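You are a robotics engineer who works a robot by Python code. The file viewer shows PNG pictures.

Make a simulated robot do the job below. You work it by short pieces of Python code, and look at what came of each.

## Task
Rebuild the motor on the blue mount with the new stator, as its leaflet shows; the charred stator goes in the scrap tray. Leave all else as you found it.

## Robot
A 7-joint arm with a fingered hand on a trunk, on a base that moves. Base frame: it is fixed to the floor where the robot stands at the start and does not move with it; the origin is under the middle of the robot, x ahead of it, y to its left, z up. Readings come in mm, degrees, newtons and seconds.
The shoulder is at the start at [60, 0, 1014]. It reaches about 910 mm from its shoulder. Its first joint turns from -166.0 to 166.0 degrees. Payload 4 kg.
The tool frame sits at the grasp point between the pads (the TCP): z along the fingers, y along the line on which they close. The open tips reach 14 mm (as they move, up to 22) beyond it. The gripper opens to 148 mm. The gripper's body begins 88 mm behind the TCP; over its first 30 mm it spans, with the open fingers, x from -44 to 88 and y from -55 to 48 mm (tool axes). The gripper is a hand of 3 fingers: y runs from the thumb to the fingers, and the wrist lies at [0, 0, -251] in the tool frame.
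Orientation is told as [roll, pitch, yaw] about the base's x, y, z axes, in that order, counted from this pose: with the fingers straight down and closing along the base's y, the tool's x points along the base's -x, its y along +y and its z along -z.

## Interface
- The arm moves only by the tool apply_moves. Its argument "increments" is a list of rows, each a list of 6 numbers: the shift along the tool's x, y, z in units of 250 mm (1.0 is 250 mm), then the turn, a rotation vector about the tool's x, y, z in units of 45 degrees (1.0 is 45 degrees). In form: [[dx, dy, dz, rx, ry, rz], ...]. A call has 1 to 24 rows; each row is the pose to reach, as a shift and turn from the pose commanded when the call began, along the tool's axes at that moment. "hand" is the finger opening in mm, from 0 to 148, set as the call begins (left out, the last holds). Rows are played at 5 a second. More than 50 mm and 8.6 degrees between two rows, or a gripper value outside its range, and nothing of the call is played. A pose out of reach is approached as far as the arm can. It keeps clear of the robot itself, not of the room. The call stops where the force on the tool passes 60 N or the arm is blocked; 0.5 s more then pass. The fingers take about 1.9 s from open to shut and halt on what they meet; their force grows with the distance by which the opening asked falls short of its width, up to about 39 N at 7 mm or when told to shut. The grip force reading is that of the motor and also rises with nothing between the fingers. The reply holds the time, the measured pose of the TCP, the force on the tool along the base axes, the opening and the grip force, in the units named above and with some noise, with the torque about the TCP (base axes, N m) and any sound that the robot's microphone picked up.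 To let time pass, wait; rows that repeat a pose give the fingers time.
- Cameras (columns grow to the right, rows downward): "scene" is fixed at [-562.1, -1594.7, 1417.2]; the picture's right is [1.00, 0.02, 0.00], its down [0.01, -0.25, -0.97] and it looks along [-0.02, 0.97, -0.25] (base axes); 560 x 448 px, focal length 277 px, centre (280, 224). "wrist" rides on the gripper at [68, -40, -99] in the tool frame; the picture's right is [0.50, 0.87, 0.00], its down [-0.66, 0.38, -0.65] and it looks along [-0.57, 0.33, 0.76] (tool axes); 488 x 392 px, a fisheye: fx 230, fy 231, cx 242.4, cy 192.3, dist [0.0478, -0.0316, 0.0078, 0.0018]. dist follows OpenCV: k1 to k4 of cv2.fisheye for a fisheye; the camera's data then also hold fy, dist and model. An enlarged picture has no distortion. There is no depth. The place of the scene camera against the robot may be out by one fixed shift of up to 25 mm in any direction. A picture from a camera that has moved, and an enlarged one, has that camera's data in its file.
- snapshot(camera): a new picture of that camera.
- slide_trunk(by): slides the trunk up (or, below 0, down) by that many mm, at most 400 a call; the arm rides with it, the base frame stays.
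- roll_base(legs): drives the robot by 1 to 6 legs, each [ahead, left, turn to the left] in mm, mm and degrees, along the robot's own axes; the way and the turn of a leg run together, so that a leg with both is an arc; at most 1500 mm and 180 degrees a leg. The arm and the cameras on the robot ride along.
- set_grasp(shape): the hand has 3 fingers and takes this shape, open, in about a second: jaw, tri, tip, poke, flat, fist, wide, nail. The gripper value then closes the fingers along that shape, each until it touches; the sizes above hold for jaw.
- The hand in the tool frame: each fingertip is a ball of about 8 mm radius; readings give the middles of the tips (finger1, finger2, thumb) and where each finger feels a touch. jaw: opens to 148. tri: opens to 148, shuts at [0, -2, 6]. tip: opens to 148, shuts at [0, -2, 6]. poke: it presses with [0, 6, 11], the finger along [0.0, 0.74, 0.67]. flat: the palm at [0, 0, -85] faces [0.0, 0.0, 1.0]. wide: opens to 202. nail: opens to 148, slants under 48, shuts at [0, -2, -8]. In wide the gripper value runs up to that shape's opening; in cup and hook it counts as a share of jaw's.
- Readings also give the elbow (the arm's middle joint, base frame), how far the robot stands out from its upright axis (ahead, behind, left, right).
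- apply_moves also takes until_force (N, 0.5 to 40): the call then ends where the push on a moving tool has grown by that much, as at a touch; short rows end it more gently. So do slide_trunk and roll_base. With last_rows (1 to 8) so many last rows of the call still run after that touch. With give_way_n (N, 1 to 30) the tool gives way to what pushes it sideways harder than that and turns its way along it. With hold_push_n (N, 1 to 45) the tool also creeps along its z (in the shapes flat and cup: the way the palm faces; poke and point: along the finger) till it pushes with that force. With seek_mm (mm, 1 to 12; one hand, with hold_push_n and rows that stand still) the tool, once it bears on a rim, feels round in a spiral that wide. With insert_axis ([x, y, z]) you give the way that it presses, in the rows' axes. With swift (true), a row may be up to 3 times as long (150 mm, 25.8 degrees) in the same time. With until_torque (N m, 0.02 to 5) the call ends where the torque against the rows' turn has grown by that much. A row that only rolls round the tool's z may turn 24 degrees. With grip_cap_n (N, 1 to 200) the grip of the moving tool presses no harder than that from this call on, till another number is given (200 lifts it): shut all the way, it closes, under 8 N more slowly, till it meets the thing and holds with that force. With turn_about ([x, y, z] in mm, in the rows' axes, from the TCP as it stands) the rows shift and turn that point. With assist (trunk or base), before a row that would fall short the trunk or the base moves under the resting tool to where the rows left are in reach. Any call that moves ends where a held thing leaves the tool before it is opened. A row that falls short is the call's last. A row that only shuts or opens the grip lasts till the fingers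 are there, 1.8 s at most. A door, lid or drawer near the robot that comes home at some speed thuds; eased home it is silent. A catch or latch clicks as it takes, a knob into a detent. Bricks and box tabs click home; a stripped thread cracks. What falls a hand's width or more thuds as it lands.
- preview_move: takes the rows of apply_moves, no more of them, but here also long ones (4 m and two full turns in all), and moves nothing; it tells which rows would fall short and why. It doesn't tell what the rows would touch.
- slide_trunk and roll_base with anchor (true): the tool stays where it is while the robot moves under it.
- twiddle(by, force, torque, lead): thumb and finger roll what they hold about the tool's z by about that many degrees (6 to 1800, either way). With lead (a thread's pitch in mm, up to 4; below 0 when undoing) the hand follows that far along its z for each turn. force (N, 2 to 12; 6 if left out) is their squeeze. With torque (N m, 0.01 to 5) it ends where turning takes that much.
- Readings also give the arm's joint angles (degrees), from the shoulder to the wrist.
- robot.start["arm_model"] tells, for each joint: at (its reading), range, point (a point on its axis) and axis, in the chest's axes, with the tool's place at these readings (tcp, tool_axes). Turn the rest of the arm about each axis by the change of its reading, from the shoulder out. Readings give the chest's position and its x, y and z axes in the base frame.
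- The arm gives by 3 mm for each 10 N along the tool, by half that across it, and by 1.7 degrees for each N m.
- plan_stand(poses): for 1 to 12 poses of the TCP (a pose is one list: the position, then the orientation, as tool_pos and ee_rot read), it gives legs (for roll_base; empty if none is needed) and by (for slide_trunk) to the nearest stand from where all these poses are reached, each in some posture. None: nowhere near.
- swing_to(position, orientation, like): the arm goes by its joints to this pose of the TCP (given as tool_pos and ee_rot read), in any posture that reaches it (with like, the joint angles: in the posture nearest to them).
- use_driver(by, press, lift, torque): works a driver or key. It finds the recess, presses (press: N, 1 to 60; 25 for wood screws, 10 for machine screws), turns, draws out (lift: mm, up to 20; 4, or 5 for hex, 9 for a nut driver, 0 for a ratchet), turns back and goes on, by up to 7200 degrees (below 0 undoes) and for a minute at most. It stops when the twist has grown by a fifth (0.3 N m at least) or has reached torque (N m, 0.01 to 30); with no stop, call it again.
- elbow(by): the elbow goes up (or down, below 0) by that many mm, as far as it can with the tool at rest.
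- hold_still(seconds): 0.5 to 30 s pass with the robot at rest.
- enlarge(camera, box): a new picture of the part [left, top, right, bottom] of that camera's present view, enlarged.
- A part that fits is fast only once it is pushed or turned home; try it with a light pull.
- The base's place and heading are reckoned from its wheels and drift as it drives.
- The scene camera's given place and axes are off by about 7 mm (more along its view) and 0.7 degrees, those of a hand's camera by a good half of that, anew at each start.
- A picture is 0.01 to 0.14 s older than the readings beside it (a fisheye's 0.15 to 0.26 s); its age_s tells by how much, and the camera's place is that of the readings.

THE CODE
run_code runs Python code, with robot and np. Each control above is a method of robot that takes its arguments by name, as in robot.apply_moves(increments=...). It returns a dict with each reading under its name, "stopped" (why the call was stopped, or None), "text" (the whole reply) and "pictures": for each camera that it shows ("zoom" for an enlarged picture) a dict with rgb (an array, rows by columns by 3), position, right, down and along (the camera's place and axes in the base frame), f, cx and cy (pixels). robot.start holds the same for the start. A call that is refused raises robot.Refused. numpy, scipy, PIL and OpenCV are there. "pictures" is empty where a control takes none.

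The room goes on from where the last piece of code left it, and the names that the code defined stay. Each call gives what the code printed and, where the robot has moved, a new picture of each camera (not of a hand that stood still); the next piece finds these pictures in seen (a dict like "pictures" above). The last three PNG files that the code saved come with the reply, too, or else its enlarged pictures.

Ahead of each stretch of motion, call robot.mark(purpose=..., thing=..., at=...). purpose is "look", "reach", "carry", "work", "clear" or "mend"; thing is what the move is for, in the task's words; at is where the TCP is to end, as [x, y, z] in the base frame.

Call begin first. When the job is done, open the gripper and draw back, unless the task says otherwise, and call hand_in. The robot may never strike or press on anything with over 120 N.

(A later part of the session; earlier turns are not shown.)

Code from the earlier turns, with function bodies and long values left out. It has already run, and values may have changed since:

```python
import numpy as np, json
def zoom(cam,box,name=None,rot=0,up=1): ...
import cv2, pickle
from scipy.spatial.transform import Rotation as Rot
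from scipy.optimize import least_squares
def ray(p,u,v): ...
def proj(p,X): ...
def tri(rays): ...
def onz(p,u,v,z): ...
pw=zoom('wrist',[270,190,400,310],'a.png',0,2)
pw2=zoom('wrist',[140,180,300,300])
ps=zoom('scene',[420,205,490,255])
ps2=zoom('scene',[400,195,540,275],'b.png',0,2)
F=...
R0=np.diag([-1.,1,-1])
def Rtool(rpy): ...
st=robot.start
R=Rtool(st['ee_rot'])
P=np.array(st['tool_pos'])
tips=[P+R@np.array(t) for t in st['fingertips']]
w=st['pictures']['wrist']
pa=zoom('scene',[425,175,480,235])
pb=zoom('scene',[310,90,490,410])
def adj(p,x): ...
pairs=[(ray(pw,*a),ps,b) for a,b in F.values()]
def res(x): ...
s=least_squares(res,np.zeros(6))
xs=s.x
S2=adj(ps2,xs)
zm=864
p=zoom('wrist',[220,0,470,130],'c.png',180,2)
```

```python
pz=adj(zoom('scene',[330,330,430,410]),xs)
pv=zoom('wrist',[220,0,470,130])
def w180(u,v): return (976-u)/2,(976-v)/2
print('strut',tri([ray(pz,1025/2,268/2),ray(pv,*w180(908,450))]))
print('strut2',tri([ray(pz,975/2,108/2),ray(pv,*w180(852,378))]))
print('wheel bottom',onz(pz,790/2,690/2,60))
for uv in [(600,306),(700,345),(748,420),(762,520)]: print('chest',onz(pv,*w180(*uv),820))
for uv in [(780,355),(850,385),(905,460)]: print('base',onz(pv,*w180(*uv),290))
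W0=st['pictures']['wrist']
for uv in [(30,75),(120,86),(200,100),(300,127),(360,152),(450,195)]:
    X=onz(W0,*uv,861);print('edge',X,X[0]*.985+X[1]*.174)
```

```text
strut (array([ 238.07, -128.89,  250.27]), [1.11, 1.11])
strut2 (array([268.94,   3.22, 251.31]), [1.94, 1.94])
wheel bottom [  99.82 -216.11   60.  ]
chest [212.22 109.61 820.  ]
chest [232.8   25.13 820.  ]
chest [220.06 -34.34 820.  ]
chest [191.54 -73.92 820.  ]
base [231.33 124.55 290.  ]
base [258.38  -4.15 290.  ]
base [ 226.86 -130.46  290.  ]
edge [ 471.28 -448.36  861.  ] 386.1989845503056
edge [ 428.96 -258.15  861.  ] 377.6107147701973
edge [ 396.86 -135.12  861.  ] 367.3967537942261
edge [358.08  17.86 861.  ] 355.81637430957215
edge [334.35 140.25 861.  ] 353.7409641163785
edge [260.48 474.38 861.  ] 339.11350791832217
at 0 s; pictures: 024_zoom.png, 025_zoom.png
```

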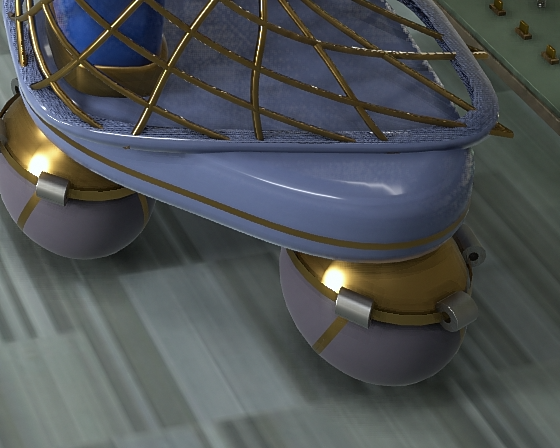

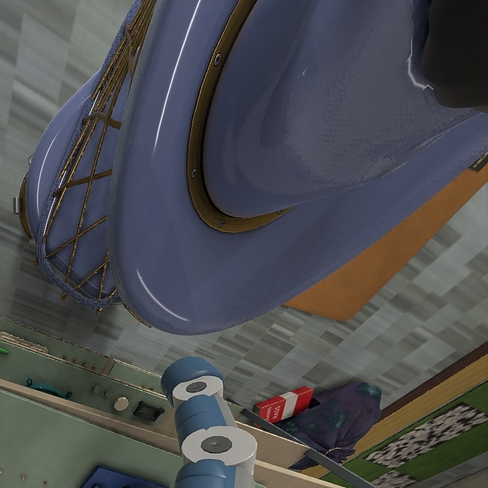

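```python
pb2=adj(zoom('scene',[390,300,530,448],'a.png',0,2),xs)
pv2=zoom('wrist',[90,20,330,130],'b.png',180,2)
```

```text
at 0 s; pictures: a.png, b.png
```

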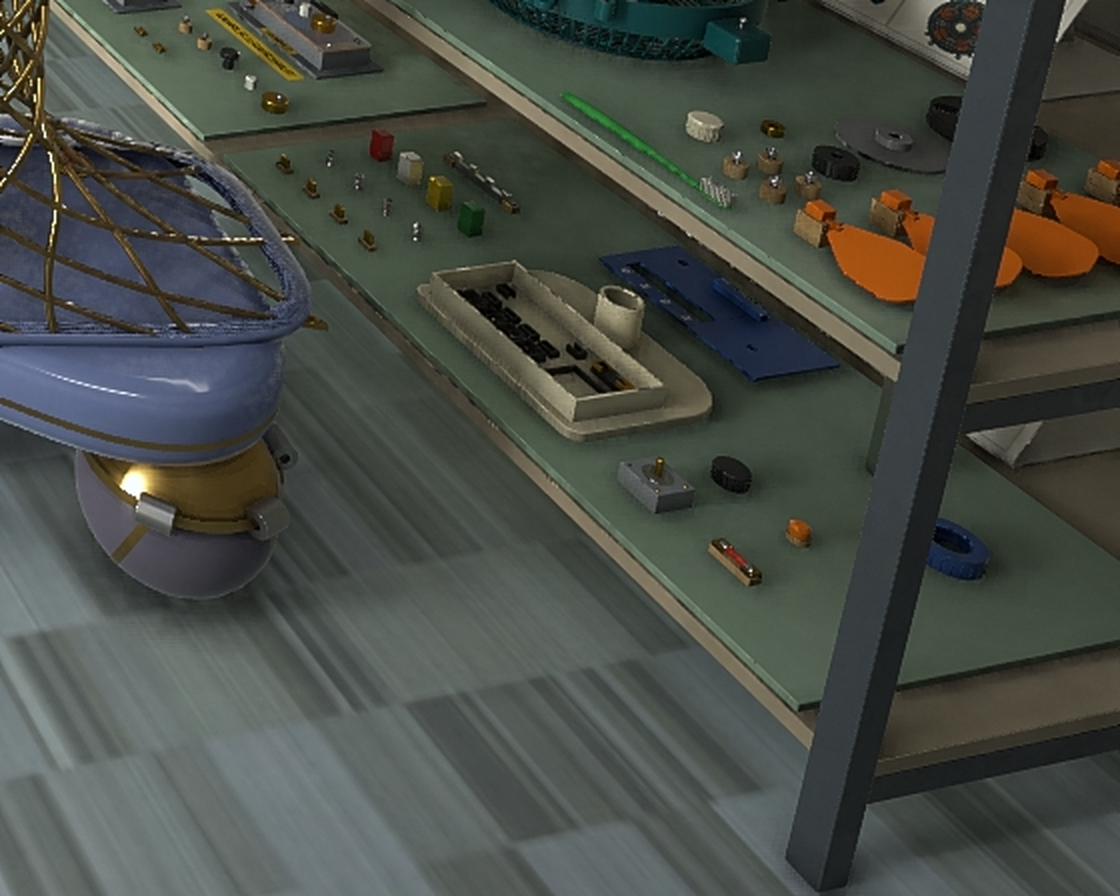

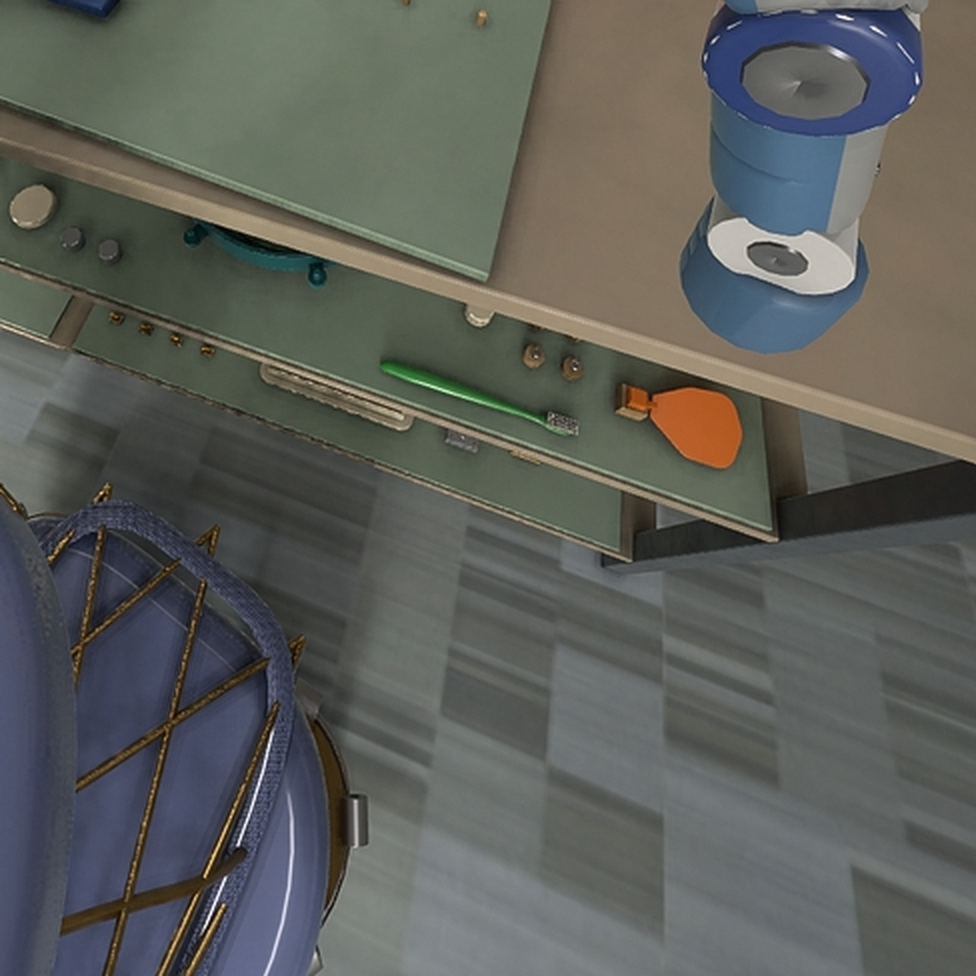

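```python
for a,b in [((800,707),(620,552)),((205,137),(52,336)),((900,348),(772,530))]:
    X,e=tri([ray(pb2,a[0]/2,a[1]/2),ray(pv2,*w180(*b))]);print(X,e,X[0]*.985+X[1]*.174)
AM=st['arm_model']
def fk(q):
    T=np.eye(4)
    for i in range(7):
        a=np.array(AM['axis'][i]);p=np.array(AM['point'][i])
        Rr=Rot.from_rotvec(a/np.linalg.norm(a)*np.radians(q[i]-AM['at'][i])).as_matrix()
        M=np.eye(4);M[:3,:3]=Rr;M[:3,3]=p-Rr@p;T=T@M
    return T[:3,:3]@np.array(AM['tcp'])+T[:3,3],T[:3,:3]@np.array(AM['tool_axes']).T
def ik(X,yaw,chest,q0):
    def f(q):
        p,Rr=fk(q)
        return np.r_[p+chest-X,Rot.from_matrix(Rr@Rtool([0,0,yaw]).T).as_rotvec()*500,(q-q0)*0.002]
    rg=np.array(AM['range'])
    s=least_squares(f,q0,bounds=(rg[:,0],rg[:,1]));return s.x,np.linalg.norm(s.fun[:6])
q0=np.array(AM['at'])
for dz in (60,110):
  for nm,X in [('motor hi',(490,257,1080)),('motor lo',(490,257,915)),('stator',(672,355,890)),('stator hi',(672,355,1000)),('ring',(712,140,960)),('ring hi',(712,140,1020)),('tray',(710,0,900)),('peg4',(571,-80,890)),('strip',(478,446,890))]:
    print(dz,nm,*ik(np.array(X,float),0,np.array([28,112,1014+dz]),q0))
```

```text
[ 503.23 -427.36  128.29] [0.24, 0.24] 421.3234243138358
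[332.54 381.03 122.67] [2.6, 2.6] 393.85465601476926
[ 506.44 -436.92  485.43] [1.45, 1.45] 422.8187367567894
60 motor hi [-26.45  12.57  -7.81  95.36   1.78  72.18 -71.73] 4.317091593392684e-05
60 motor lo [-28.05  24.47  -9.97 110.34   5.75  45.66 -75.07] 5.3289830301132906e-05
60 stator [-26.2   61.72  -9.41  46.     8.66  72.78 -70.87] 0.0002567479948233244
60 stator hi [-25.1   60.09  -9.68  29.59   8.38  90.66 -69.66] 0.0006271430221290916
60 ring [ -6.37  56.43 -10.16  43.93   8.58  80.16 -90.77] 0.00028258403536288336
60 ring hi [ -5.41  57.22 -10.17  31.69   8.54  91.48 -89.91] 0.0005454867705391132
60 tray [   6.5    61.01   -9.71   45.65    8.84   73.87 -103.72] 0.0002608481323725847
60 peg4 [  13.6    40.03  -11.74   88.44    9.49   52.5  -118.46] 5.892416631323496e-05
60 strip [-47.04  38.9   -9.24  90.17   7.4   51.52 -54.79] 7.174799903029403e-05
110 motor hi [-26.87  14.88  -8.34 101.4    2.37  63.89 -72.24] 4.2144193595386855e-05
110 motor lo [-28.15  30.25 -10.17 112.09   8.24  38.34 -77.14] 5.986258368648752e-05
110 stator [-26.22  65.3   -9.14  47.92   9.    67.31 -71.12] 0.00023552596364186226
110 stator hi [-25.88  59.31  -9.64  40.04   8.38  81.1  -70.38] 0.0003401014563076596
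110 ring [ -6.6   58.34  -9.82  49.13   8.73  73.09 -91.15] 0.00022357404550502353
110 ring hi [ -6.28  56.26 -10.2   42.48   8.56  81.77 -90.67] 0.00030252092617400616
110 tray [   6.56   64.33   -9.16   48.03    8.89   68.16 -103.89] 0.0002332851348311991
110 peg4 [  14.99   44.83   -9.69   89.55    9.42   46.41 -118.43] 6.0919271251962864e-05
110 strip [-47.48  43.99  -9.85  91.27   9.57  45.56 -56.38] 7.385152577945392e-05
at 0 s; pictures: none, as the robot has not moved
```

```python
LAST={}
def show(r,full=False):
    global LAST
    LAST=r
    if full: print(r['text'])
    else:
        t=[l for l in r['text'].split('\n') if not l.startswith(('fingertips','joint','elbow','trunk','robot x','stands','chest','shape'))]
        print(' | '.join(t))
    return r
robot.mark(purpose='reach',thing='motor on the blue mount',at=[381,25,1160])
r=show(robot.slide_trunk(by=70))
r=show(robot.roll_base(legs=[[40,120,0]]),True)
```

```text
clock: 1.4 | tool_pos: [341.2, -94.6, 1160.5] | ee_rot: [0.1, 0.0, 0.0] | contact_force: [0.0, 0.7, -0.3] | moment: [0.04, -0.02, -0.01] | finger_gap: 147.8 | gripper_force: 0.0
clock: 3.1
tool_pos: [380.1, 24.1, 1162.4]
ee_rot: [0.1, 0.0, 0.1]
contact_force: [0.8, 0.4, 0.9]
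moment: [0.0, 0.02, -0.03]
finger_gap: 147.8
gripper_force: 0.0
shape: jaw
fingertips: [[71.6, 40.3, 5.5], [-71.1, 41.7, 6.6], [-0.2, -81.8, 5.5]]
joint angles: [-6.1, -11.9, -20.6, 109.0, -4.2, 82.2, -103.5]
elbow: [62.8, 99.5, 1419.9]
trunk travel left (down, up): [-518.0, 72.0]
robot x, y, heading: [36.3, 116.8, 0.3]
stands out: [424.0, 328.0, 336.0, 301.0]
chest position: [38.3, 118.3, 1082.4]
chest axes: [[1.0, 0.0014, 0.0001], [-0.0014, 1.0, 0.0001], [-0.0001, -0.0001, 1.0]]
at 3 s; pictures: scene, wrist
```

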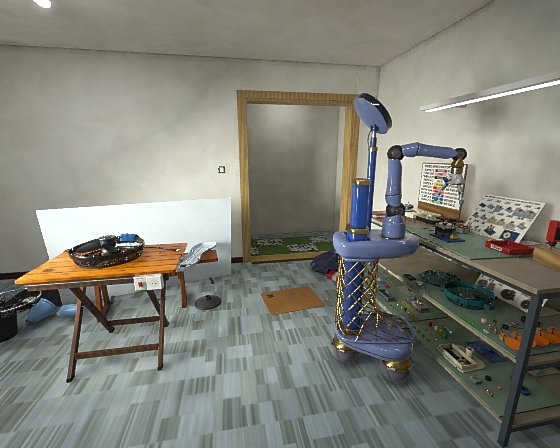

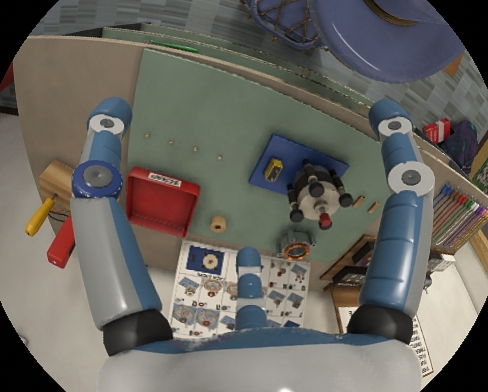

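```python
for i in range(6):
    r=robot.snapshot(camera='wrist')
    if i==0: print(r.keys(), r['text'])
    p=r['pictures']['wrist'];print(p['position'],p['right']*1000,p['along']*1000,r.get('tool_pos'))
Z={}
Z['A_motor']=zoom('wrist',[275,150,365,240],'a.png',180,2)
Z['A_stator']=zoom('wrist',[262,210,332,280],'b.png',180,2)
Z['A_pegs']=zoom('wrist',[135,120,235,240],'c.png',180,2)
Z['A_strips']=zoom('wrist',[335,170,395,230])
Z['A_mount']=zoom('wrist',[240,120,360,240])
for k,p in Z.items(): print(k,p['position'],p['f'],p['cx'],p['cy'],p['along'])
```

```text
dict_keys(['stopped', 'text', 'taken', 'pictures']) taken
[ 313.   -16.6 1259.7] [-500.6  865.7   -0.2] [ 566.2  327.2 -756.6] None
[ 313.   -16.6 1259.7] [-500.6  865.7   -0.2] [ 566.2  327.2 -756.6] None
[ 313.   -16.6 1259.7] [-500.6  865.7   -0.2] [ 566.2  327.2 -756.6] None
[ 313.   -16.6 1259.7] [-500.6  865.7   -0.2] [ 566.2  327.2 -756.6] None
[ 313.   -16.6 1259.7] [-500.6  865.7   -0.2] [ 566.2  327.2 -756.6] None
[ 313.   -16.6 1259.7] [-500.6  865.7   -0.2] [ 566.2  327.2 -756.6] None
A_motor [ 313.   -16.6 1259.7] 1088.7 -155.5 229.4 [ 0.57  0.33 -0.76]
A_stator [ 313.   -16.6 1259.7] 1428.7 -122.6 -108.4 [ 0.57  0.33 -0.76]
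A_pegs [ 313.   -16.6 1259.7] 857.2 478.6 295.9 [ 0.57  0.33 -0.76]
A_strips [ 313.   -16.6 1259.7] 1392.6 -589.0 189.2 [ 0.57  0.33 -0.76]
A_mount [ 313.   -16.6 1259.7] 836.1 8.6 295.6 [ 0.57  0.33 -0.76]
at 3 s; pictures: a.png, b.png, c.png
```

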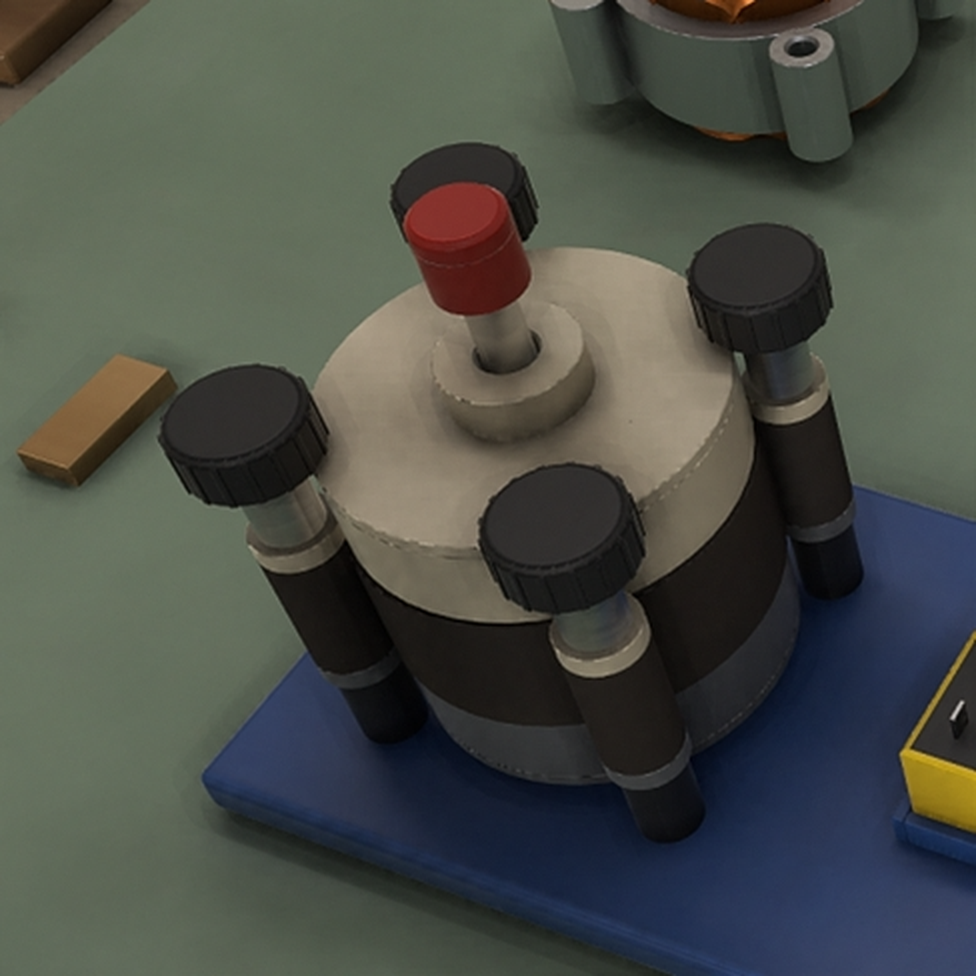

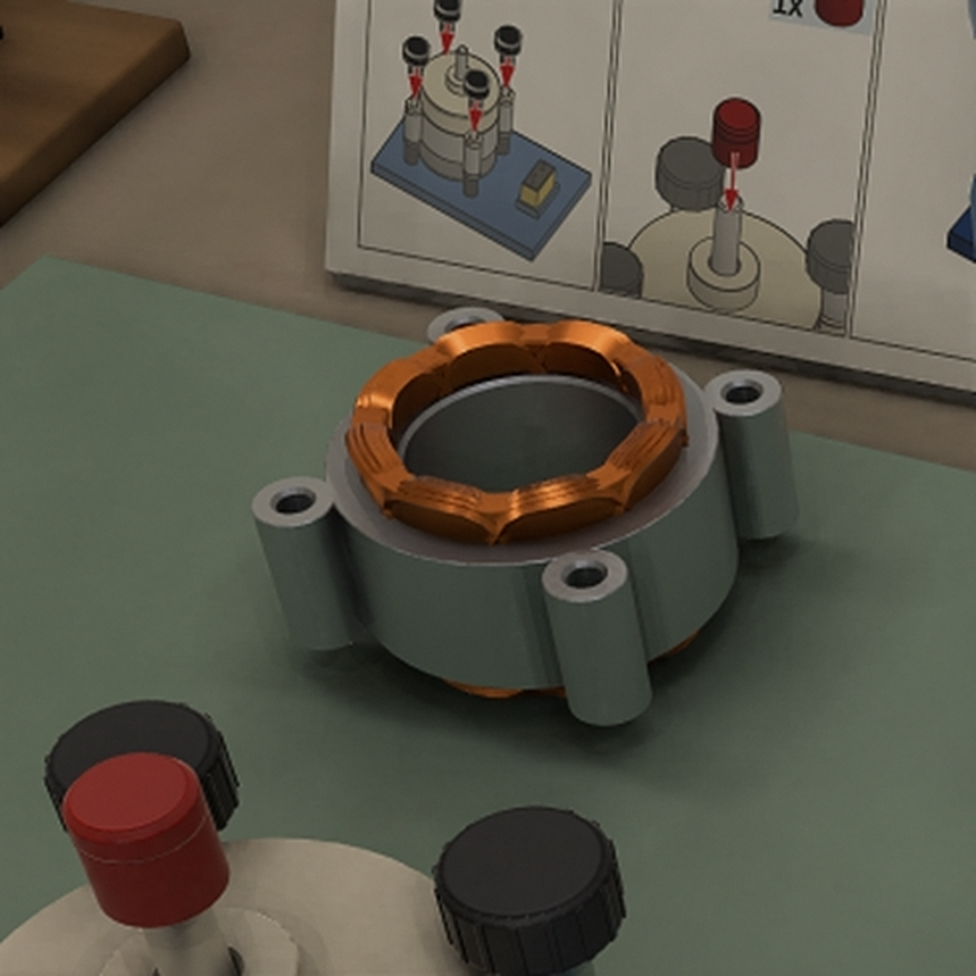

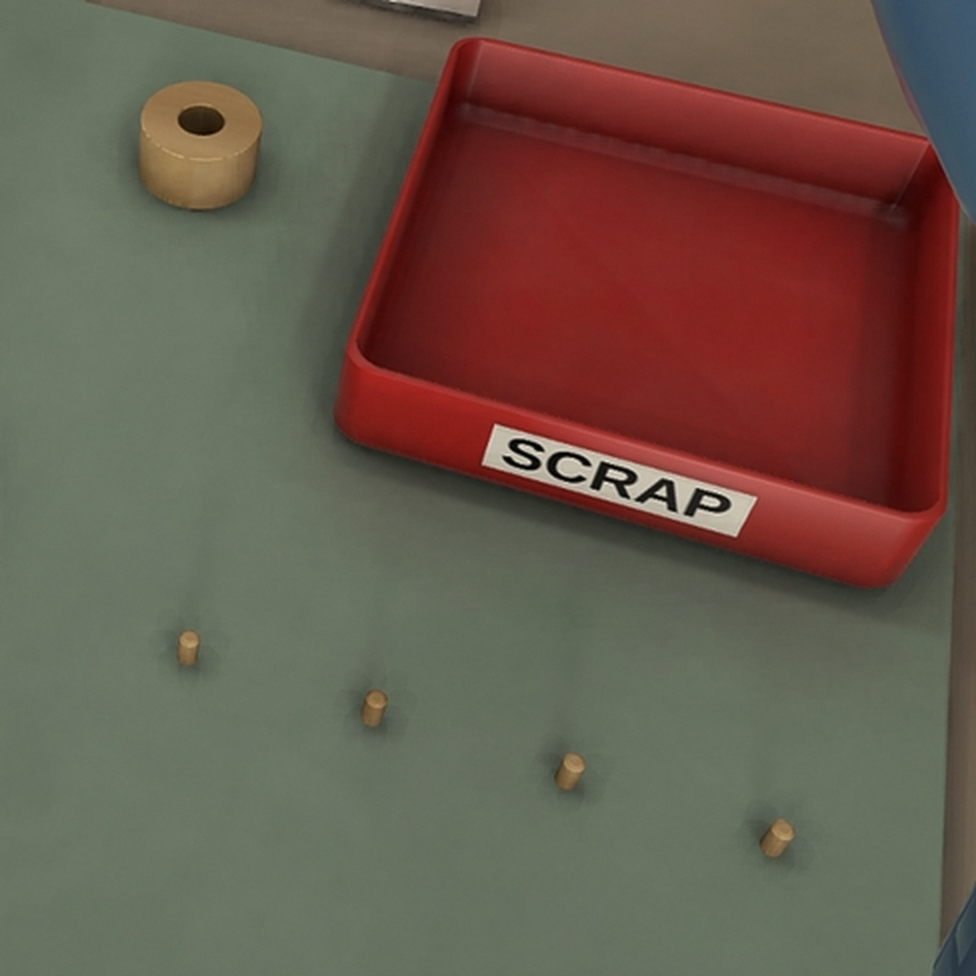

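```python
import time
LOG=[]
def campose():
    p=robot.snapshot(camera='wrist')['pictures']['wrist']
    return p
def camR(p):
    M=np.stack([p['right'],p['down'],p['along']],1);u,_,vt=np.linalg.svd(M);return u@vt
CMD={'p':np.array(LAST['tool_pos'],float),'R':Rtool([0.05,0,0.05])}
def log(r):
    p=r['pictures'].get('wrist') or campose()
    LOG.append(dict(t=r['clock'],tp=np.array(r['tool_pos']),rot=np.array(r['ee_rot']),cp=p['position'].copy(),cR=camR(p),cmd=CMD['p'].copy(),cmdR=CMD['R'].copy(),F=np.array(r['contact_force']),q=r['joint angles']))
log(LAST)
def rows_from(poses):
    out=[]
    for p,Rr in poses:
        d=CMD['R'].T@(np.array(p,float)-CMD['p'])
        rv=Rot.from_matrix(CMD['R'].T@Rr).as_rotvec(degrees=True)
        out.append([float(v) for v in np.r_[d/250,rv/45]])
    return out
def play(poses,**kw):
    r=robot.apply_moves(increments=rows_from(poses),**kw)
    CMD['p']=np.array(poses[-1][0],float);CMD['R']=poses[-1][1]
    show(r);log(r)
    if r['stopped']: print('STOPPED',r['stopped'])
    return r
def path(way,yaw=None,Rend=None,vmax=36,wmax=7.5,nmin=2,blend=25,hold=0):
    # smooth path from the commanded pose through way points, corners rounded
    pts=[CMD['p']]+[np.array(w,float) for w in way]
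    dense=[pts[0]]
    for i in range(1,len(pts)-1):
        a,b,c=pts[i-1],pts[i],pts[i+1]
        la,lc=np.linalg.norm(b-a),np.linalg.norm(c-b)
        bl=blend[i-1] if hasattr(blend,'__len__') else blend
        ra=min(bl,la*(0.9 if i==1 else 0.5));rc=min(bl,lc*(0.9 if i==len(pts)-2 else 0.5))
        s_=b+(a-b)*ra/la;e=b+(c-b)*rc/lc
        for t in np.linspace(0,1,12): dense.append((1-t)**2*s_+2*t*(1-t)*b+t*t*e)
    dense.append(pts[-1]);dense=np.array(dense)
    s=np.r_[0,np.cumsum(np.linalg.norm(np.diff(dense,axis=0),axis=1)+1e-9)]
    if Rend is None: Rend=CMD['R'] if yaw is None else Rtool([0,0,yaw])
    rv=Rot.from_matrix(CMD['R'].T@Rend).as_rotvec();ang=np.degrees(np.linalg.norm(rv))
    n=nmin
    while True:
        v=np.minimum(np.minimum(np.arange(n)+0.7,n-np.arange(n)-0.5),2.2);f=np.cumsum(v)/v.sum()
        m=v.max()/v.sum()
        if m*s[-1]<=vmax and m*ang<=wmax: break
        n+=1
    P=[(np.array([np.interp(x*s[-1],s,dense[:,k]) for k in range(3)]),CMD['R']@Rot.from_rotvec(rv*x).as_matrix()) for x in f]
    return P+[P[-1]]*hold
def go(way,yaw=None,Rend=None,vmax=36,wmax=7.5,nmin=2,blend=25,hold=0,**kw):
    if np.ndim(way)==1: way=[way]
    P=path(way,yaw,Rend,vmax,wmax,nmin,blend,hold)
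    assert len(P)<=24,len(P)
    return play(P,**kw)
def look(X,rad,name=None,rot=180,up=2,base=None):
    p=base or campose()
    X=np.array(X,float)
    d=X-p['position'];d/=np.linalg.norm(d);e1=np.cross(d,[0.1,0.2,1]);e1/=np.linalg.norm(e1);e2=np.cross(d,e1)
    uv=proj(p,np.array([X+rad*(np.cos(a)*e1+np.sin(a)*e2) for a in np.linspace(0,6.28,16)]))
    lo=np.maximum(uv.min(0),0);hi=np.minimum(uv.max(0),[488,392])
    return zoom('wrist',[int(lo[0]),int(lo[1]),int(np.ceil(hi[0])),int(np.ceil(hi[1]))],name,rot,up)
Z['A_ring']=look([712,140,880],35);Z['A_peg12']=look([552,45,868],45);Z['A_peg34']=look([568,-55,868],45)
Z['A_leaf']=zoom('wrist',[170,235,315,340],'c.png',180,2)
robot.mark(purpose='reach',thing='red cap',at=[492,257,997])
r=show(robot.set_grasp(shape='tip'),True)
r=go([445,160,1095],yaw=-35,hand=60)
print(r['fingertips'])
Z['B_motor']=look([492,257,950],75,'a.png')
Z['B_stator']=look([672,355,890],65,'b.png')
```

```text
clock: 4.0
tool_pos: [380.0, 24.0, 1162.4]
ee_rot: [0.1, 0.0, 0.1]
contact_force: [-0.8, 0.1, -0.2]
moment: [-0.01, -0.02, -0.03]
finger_gap: 147.8
gripper_force: 0.0
shape: tip
fingertips: [[71.6, 40.3, 5.5], [-71.1, 41.7, 6.6], [-0.2, -81.8, 5.5]]
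joint angles: [-6.1, -11.9, -20.6, 109.0, -4.2, 82.2, -103.5]
elbow: [62.8, 99.5, 1419.9]
trunk travel left (down, up): [-518.0, 72.0]
robot x, y, heading: [36.2, 116.4, 0.3]
stands out: [424.0, 328.0, 337.0, 301.0]
chest position: [38.3, 118.2, 1082.4]
chest axes: [[1.0, 0.0014, 0.0], [-0.0014, 1.0, 0.0], [0.0, 0.0, 1.0]]
clock: 5.9 | tool_pos: [444.0, 160.3, 1093.2] | ee_rot: [-0.2, 0.0, -35.1] | contact_force: [-0.6, 0.6, -1.3] | moment: [-0.01, 0.01, -0.01] | finger_gap: 59.7 | gripper_force: 2.2
[[26.0, 15.4, 3.2], [-26.1, 14.7, 3.4], [-0.8, -39.4, 4.6]]
at 6 s; pictures: scene, wrist, c.png, a.png, b.png
```

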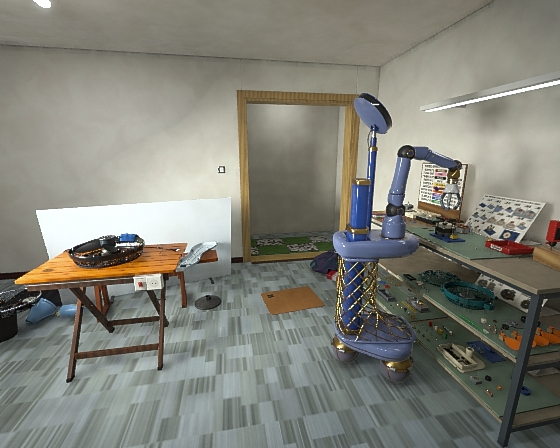

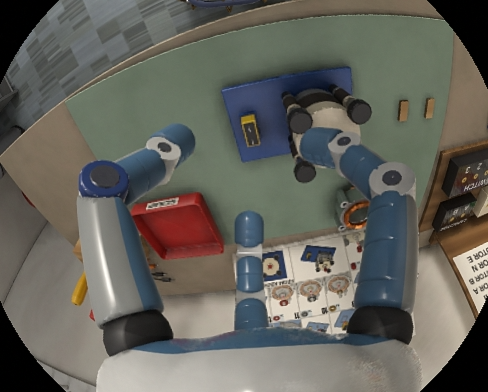

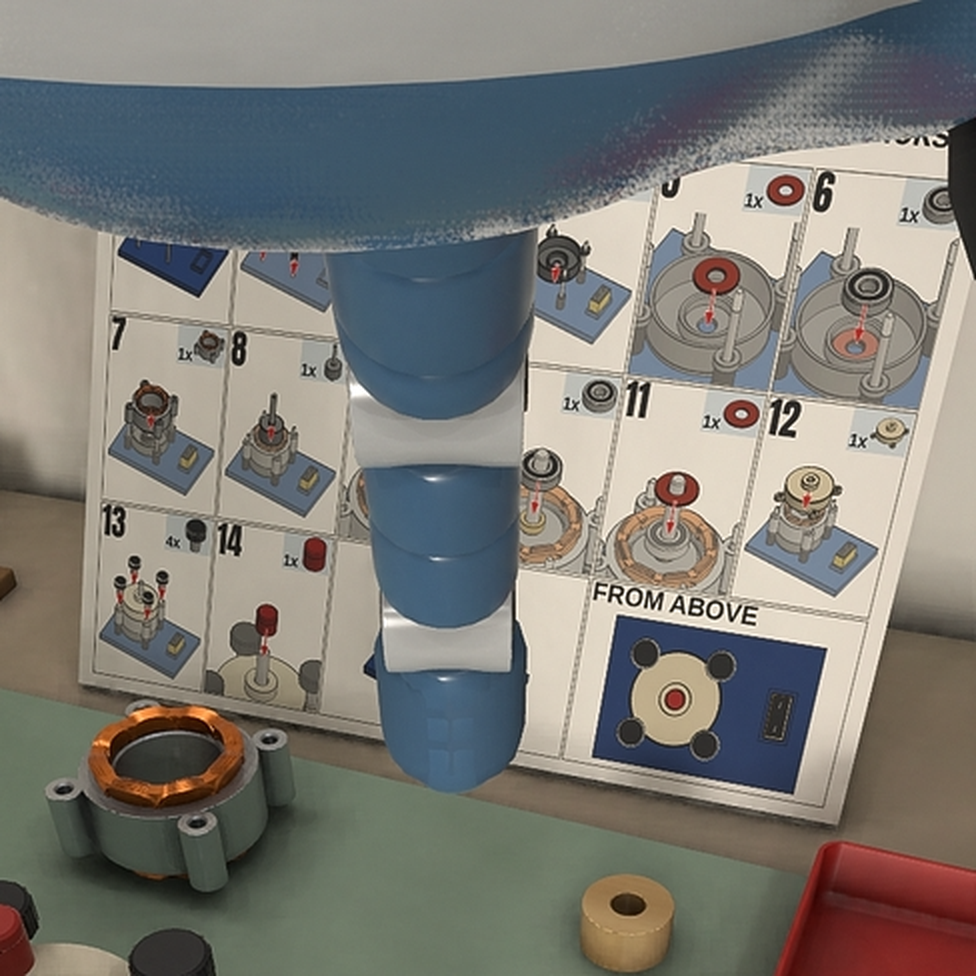

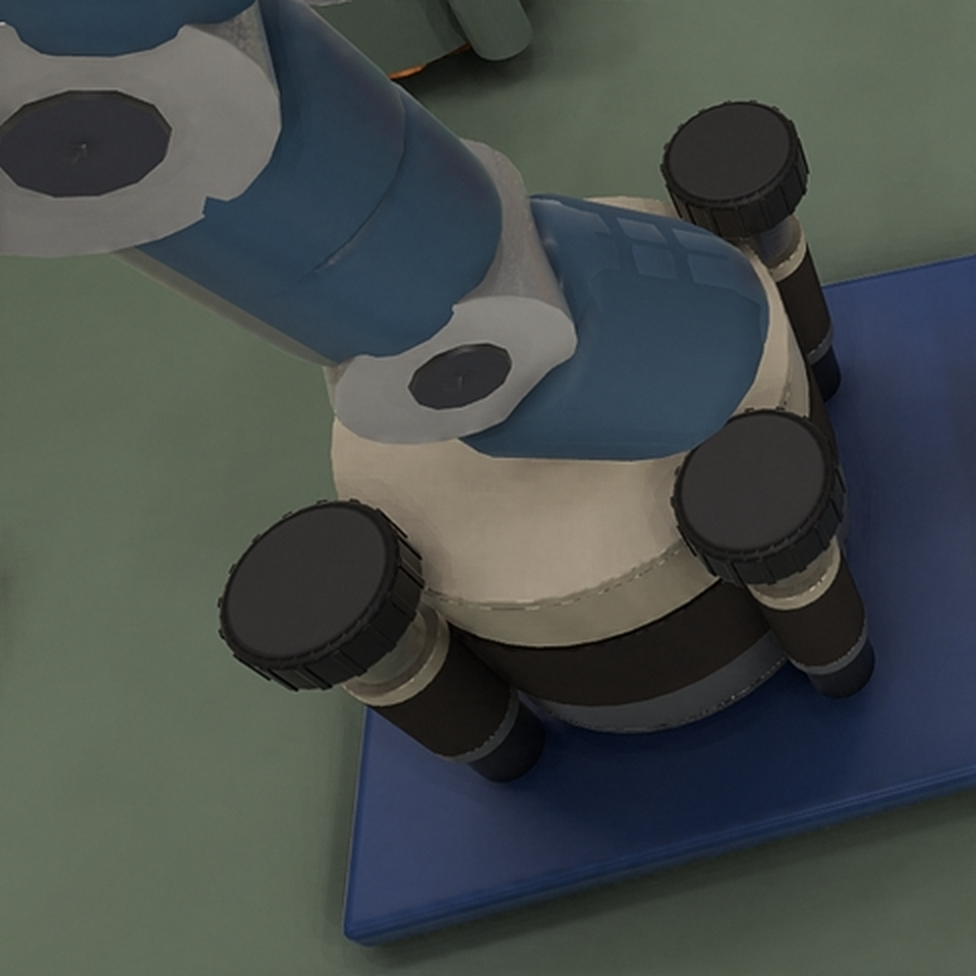

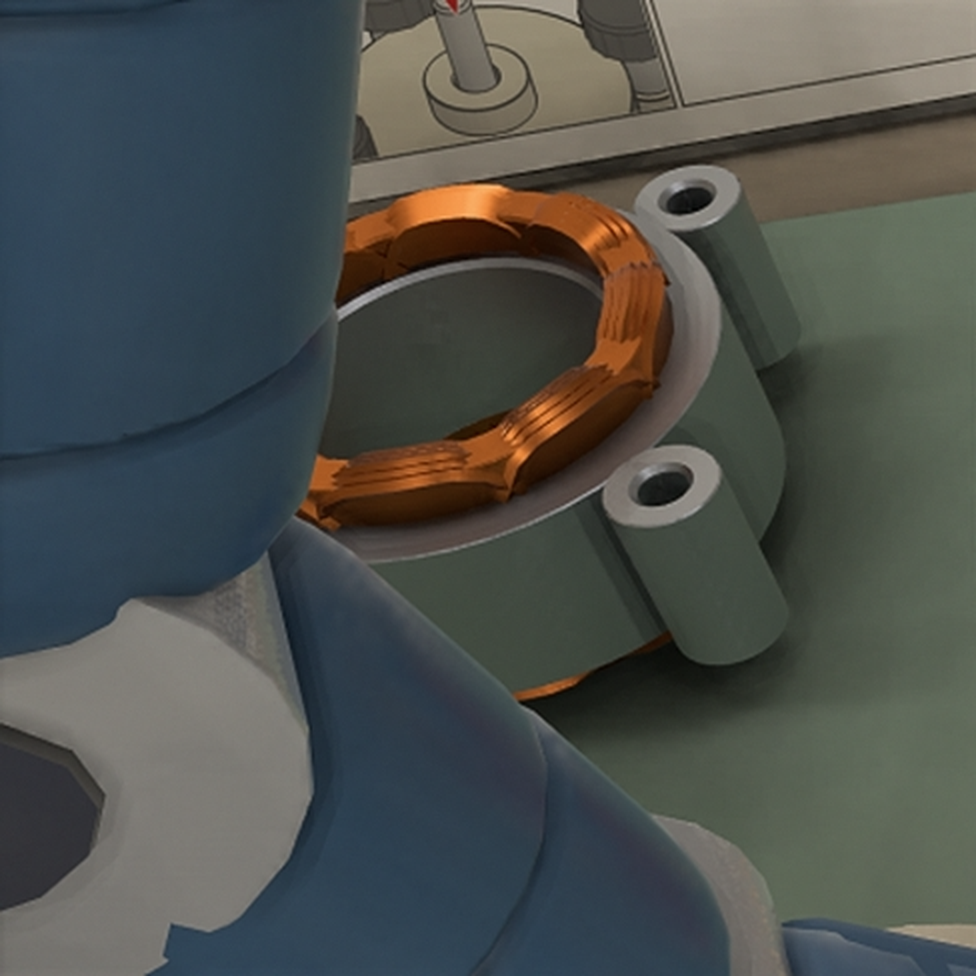

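```python
Z['B_mount']=zoom('wrist',[215,55,380,190],'a.png',180,2)
Z['B_strips']=look([478,446,868],55)
Z['B_leaf']=zoom('wrist',[255,235,365,335],'b.png',180,2)
Z['B_full']=campose()
Z['B_pegs']=look([560,0,868],100)
Z['B_tray']=zoom('wrist',[125,185,230,265])
r=go([491,257,1035],yaw=-67,hand=40,hold=1)
print(r['fingertips'])
Z['C_motor']=look([492,257,960],70,'c.png')
for l in LOG:
    R=Rtool(l['rot']);print(l['tp']-l['cmd'],R.T@(l['cp']-l['tp']),Rot.from_matrix(R.T@l['cR']).as_rotvec(degrees=True))
```

```text
clock: 7.9 | tool_pos: [492.0, 257.6, 1032.2] | ee_rot: [-0.1, -0.4, -67.1] | contact_force: [-0.6, 0.2, 0.7] | moment: [0.01, -0.02, 0.03] | finger_gap: 40.5 | gripper_force: 0.1
[[23.0, 13.2, 5.5], [-24.1, 13.6, 4.9], [0.3, -28.2, 6.4]]
[0. 0. 0.] [ 67.17 -40.41 -97.37] [-36.87 -21.43  57.38]
[-1.   0.3 -1.8] [ 67.38 -38.9  -98.16] [-36.95 -21.4   57.38]
[ 1.   0.6 -2.8] [ 67.32 -39.62 -99.4 ] [-36.92 -21.23  57.41]
at 8 s; pictures: scene, wrist, a.png, b.png, c.png
```

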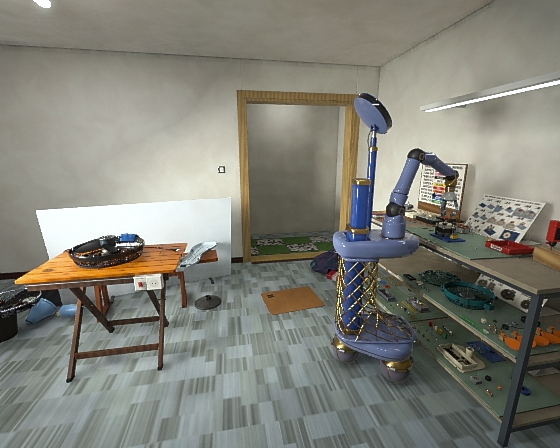

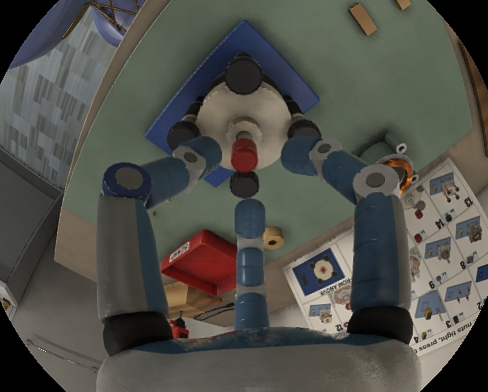

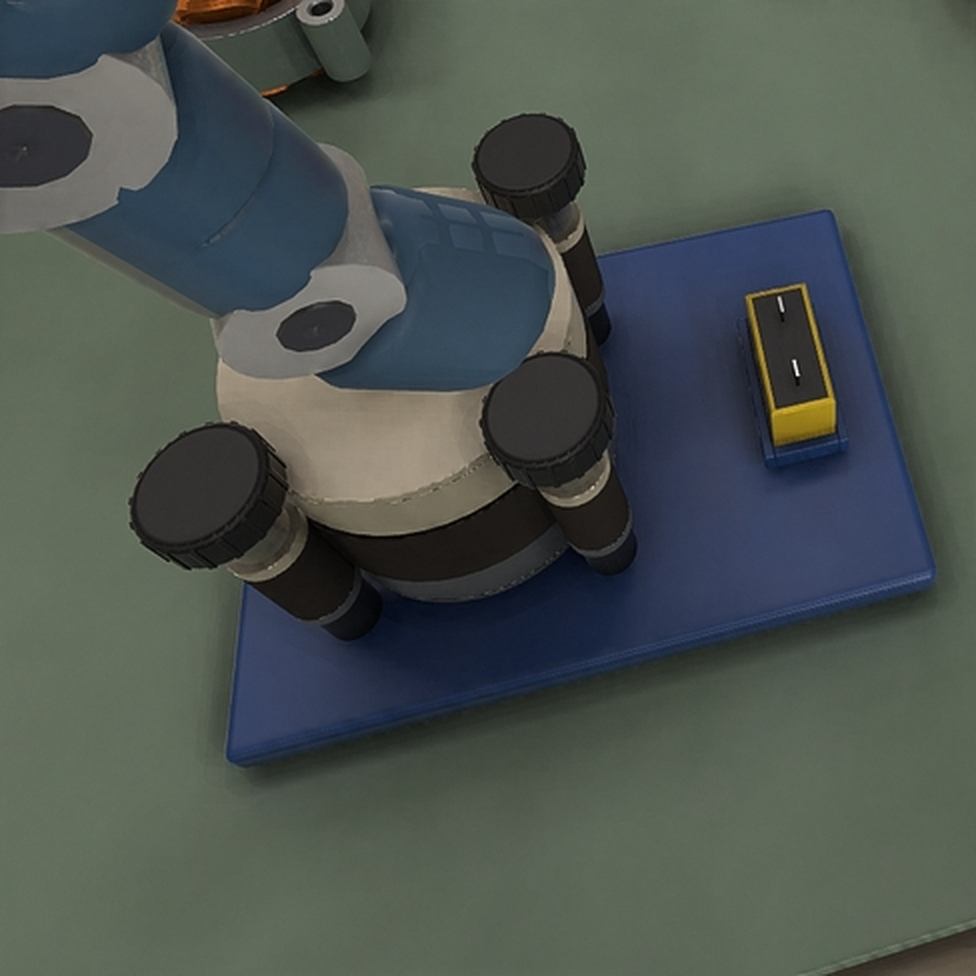

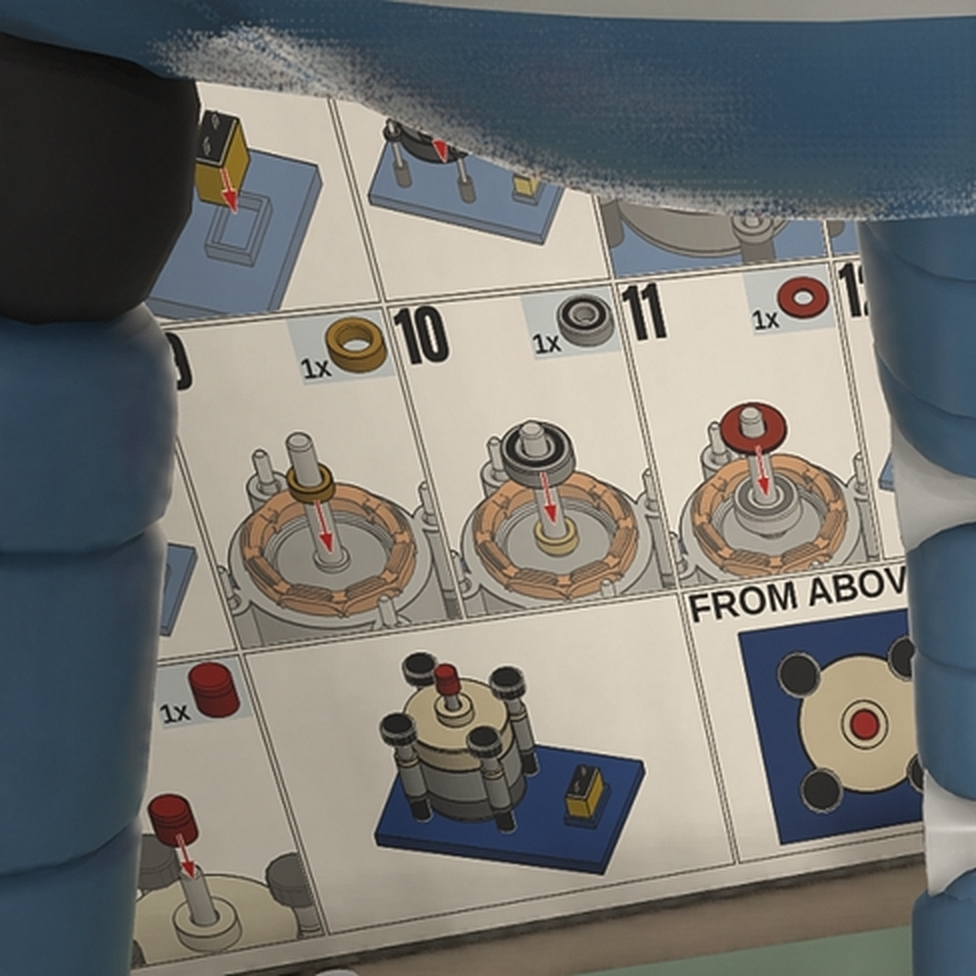

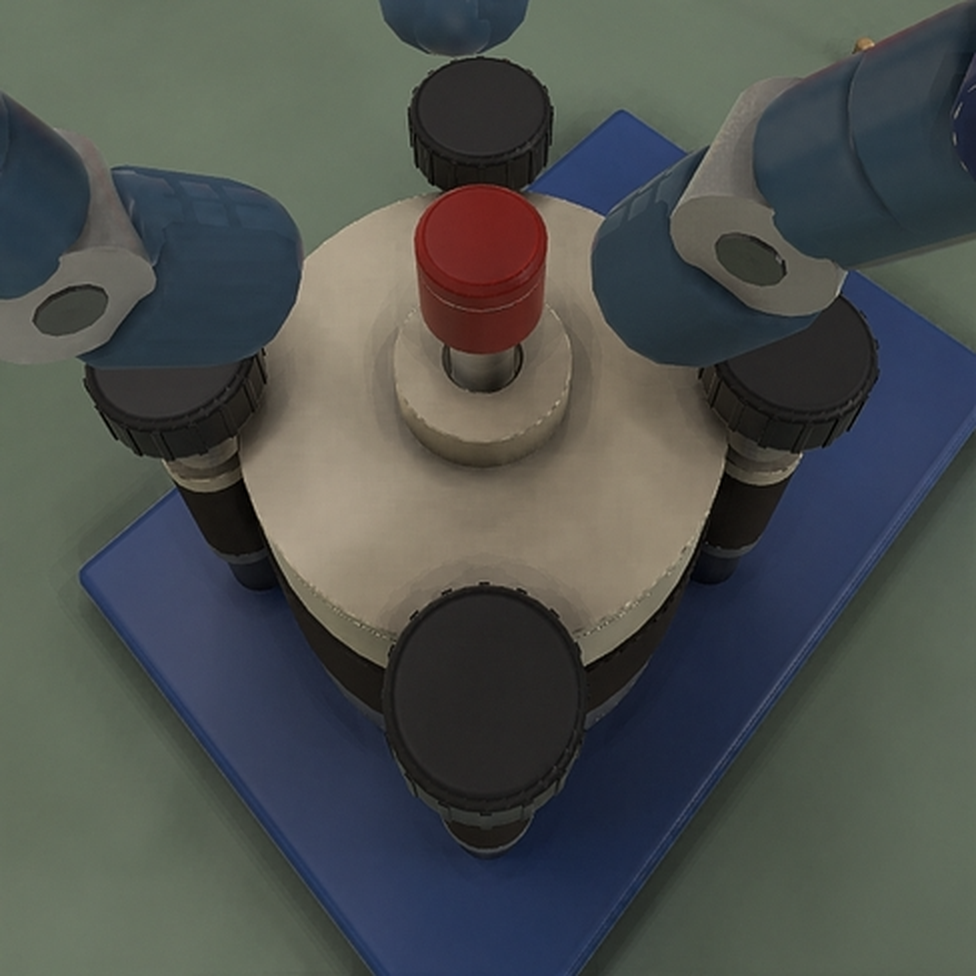

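```python
Z['C_leaf1']=zoom('wrist',[283,245,360,335],'a.png',180,2)
Z['C_leaf2']=zoom('wrist',[408,160,488,350])
Z['C_stator']=look([672,355,890],65,'b.png')
Z['C_ring']=look([712,140,880],35)
Z['C_mount']=zoom('wrist',[140,12,325,190])
Z['C_strips']=zoom('wrist',[335,0,420,45])
Z['C_tray']=zoom('wrist',[158,225,240,300])
Z['C_full']=campose()
# leaflet plane guess, rectify, match
def leafplane():
    A=Z['A_leaf']
    bl=onz(A,*w180(80,690),863);br=onz(A,*w180(838,826),863)
    return bl,br
bl,br=leafplane();print(bl,br)
sift=cv2.SIFT_create(contrastThreshold=0.02)
def feats(p):
    g=cv2.cvtColor(cv2.resize(p['rgb'],None,fx=2,fy=2,interpolation=cv2.INTER_CUBIC),cv2.COLOR_RGB2GRAY)
    k,d=sift.detectAndCompute(g,None);return (np.array([x.pt for x in k])+0.5)/2,d
def match(a,b,th=6):
    ka,da=feats(Z[a]);kb,db=feats(Z[b])
    m=cv2.BFMatcher().knnMatch(da,db,k=2);out=[]
    for x,y in m:
        if x.distance<0.75*y.distance:
            X,e=tri([ray(Z[a],*ka[x.queryIdx]),ray(Z[b],*kb[x.trainIdx])])
            if e[0]<th and 850<X[2]<1150 and 600<X[0]<1100: out.append((ka[x.queryIdx],kb[x.trainIdx],X,e[0]))
    return out
for a,b in [('A_leaf','B_leaf'),('A_leaf','C_leaf1'),('B_leaf','C_leaf1'),('A_leaf','C_leaf2'),('B_leaf','C_leaf2'),('A_pegs','B_tray'),('B_tray','C_tray')]:
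    o=match(a,b);print(a,b,len(o),np.median([x[3] for x in o]) if o else None,np.median([x[2] for x in o],0) if o else None)
```

```text
[759.56 502.73 863.  ] [853.23  97.51 863.  ]
A_leaf B_leaf 235 0.48 [873.26 223.93 958.8 ]
A_leaf C_leaf1 185 0.18 [875.5  189.06 944.08]
B_leaf C_leaf1 299 0.57 [856.31 216.47 969.46]
A_leaf C_leaf2 112 0.405 [837.59 400.67 947.09]
B_leaf C_leaf2 44 0.545 [849.85 304.11 963.89]
A_pegs B_tray 23 0.2 [645.44 -12.2  883.24]
B_tray C_tray 16 0.98 [649.65 -33.87 885.08]
at 8 s; pictures: a.png, b.png
```

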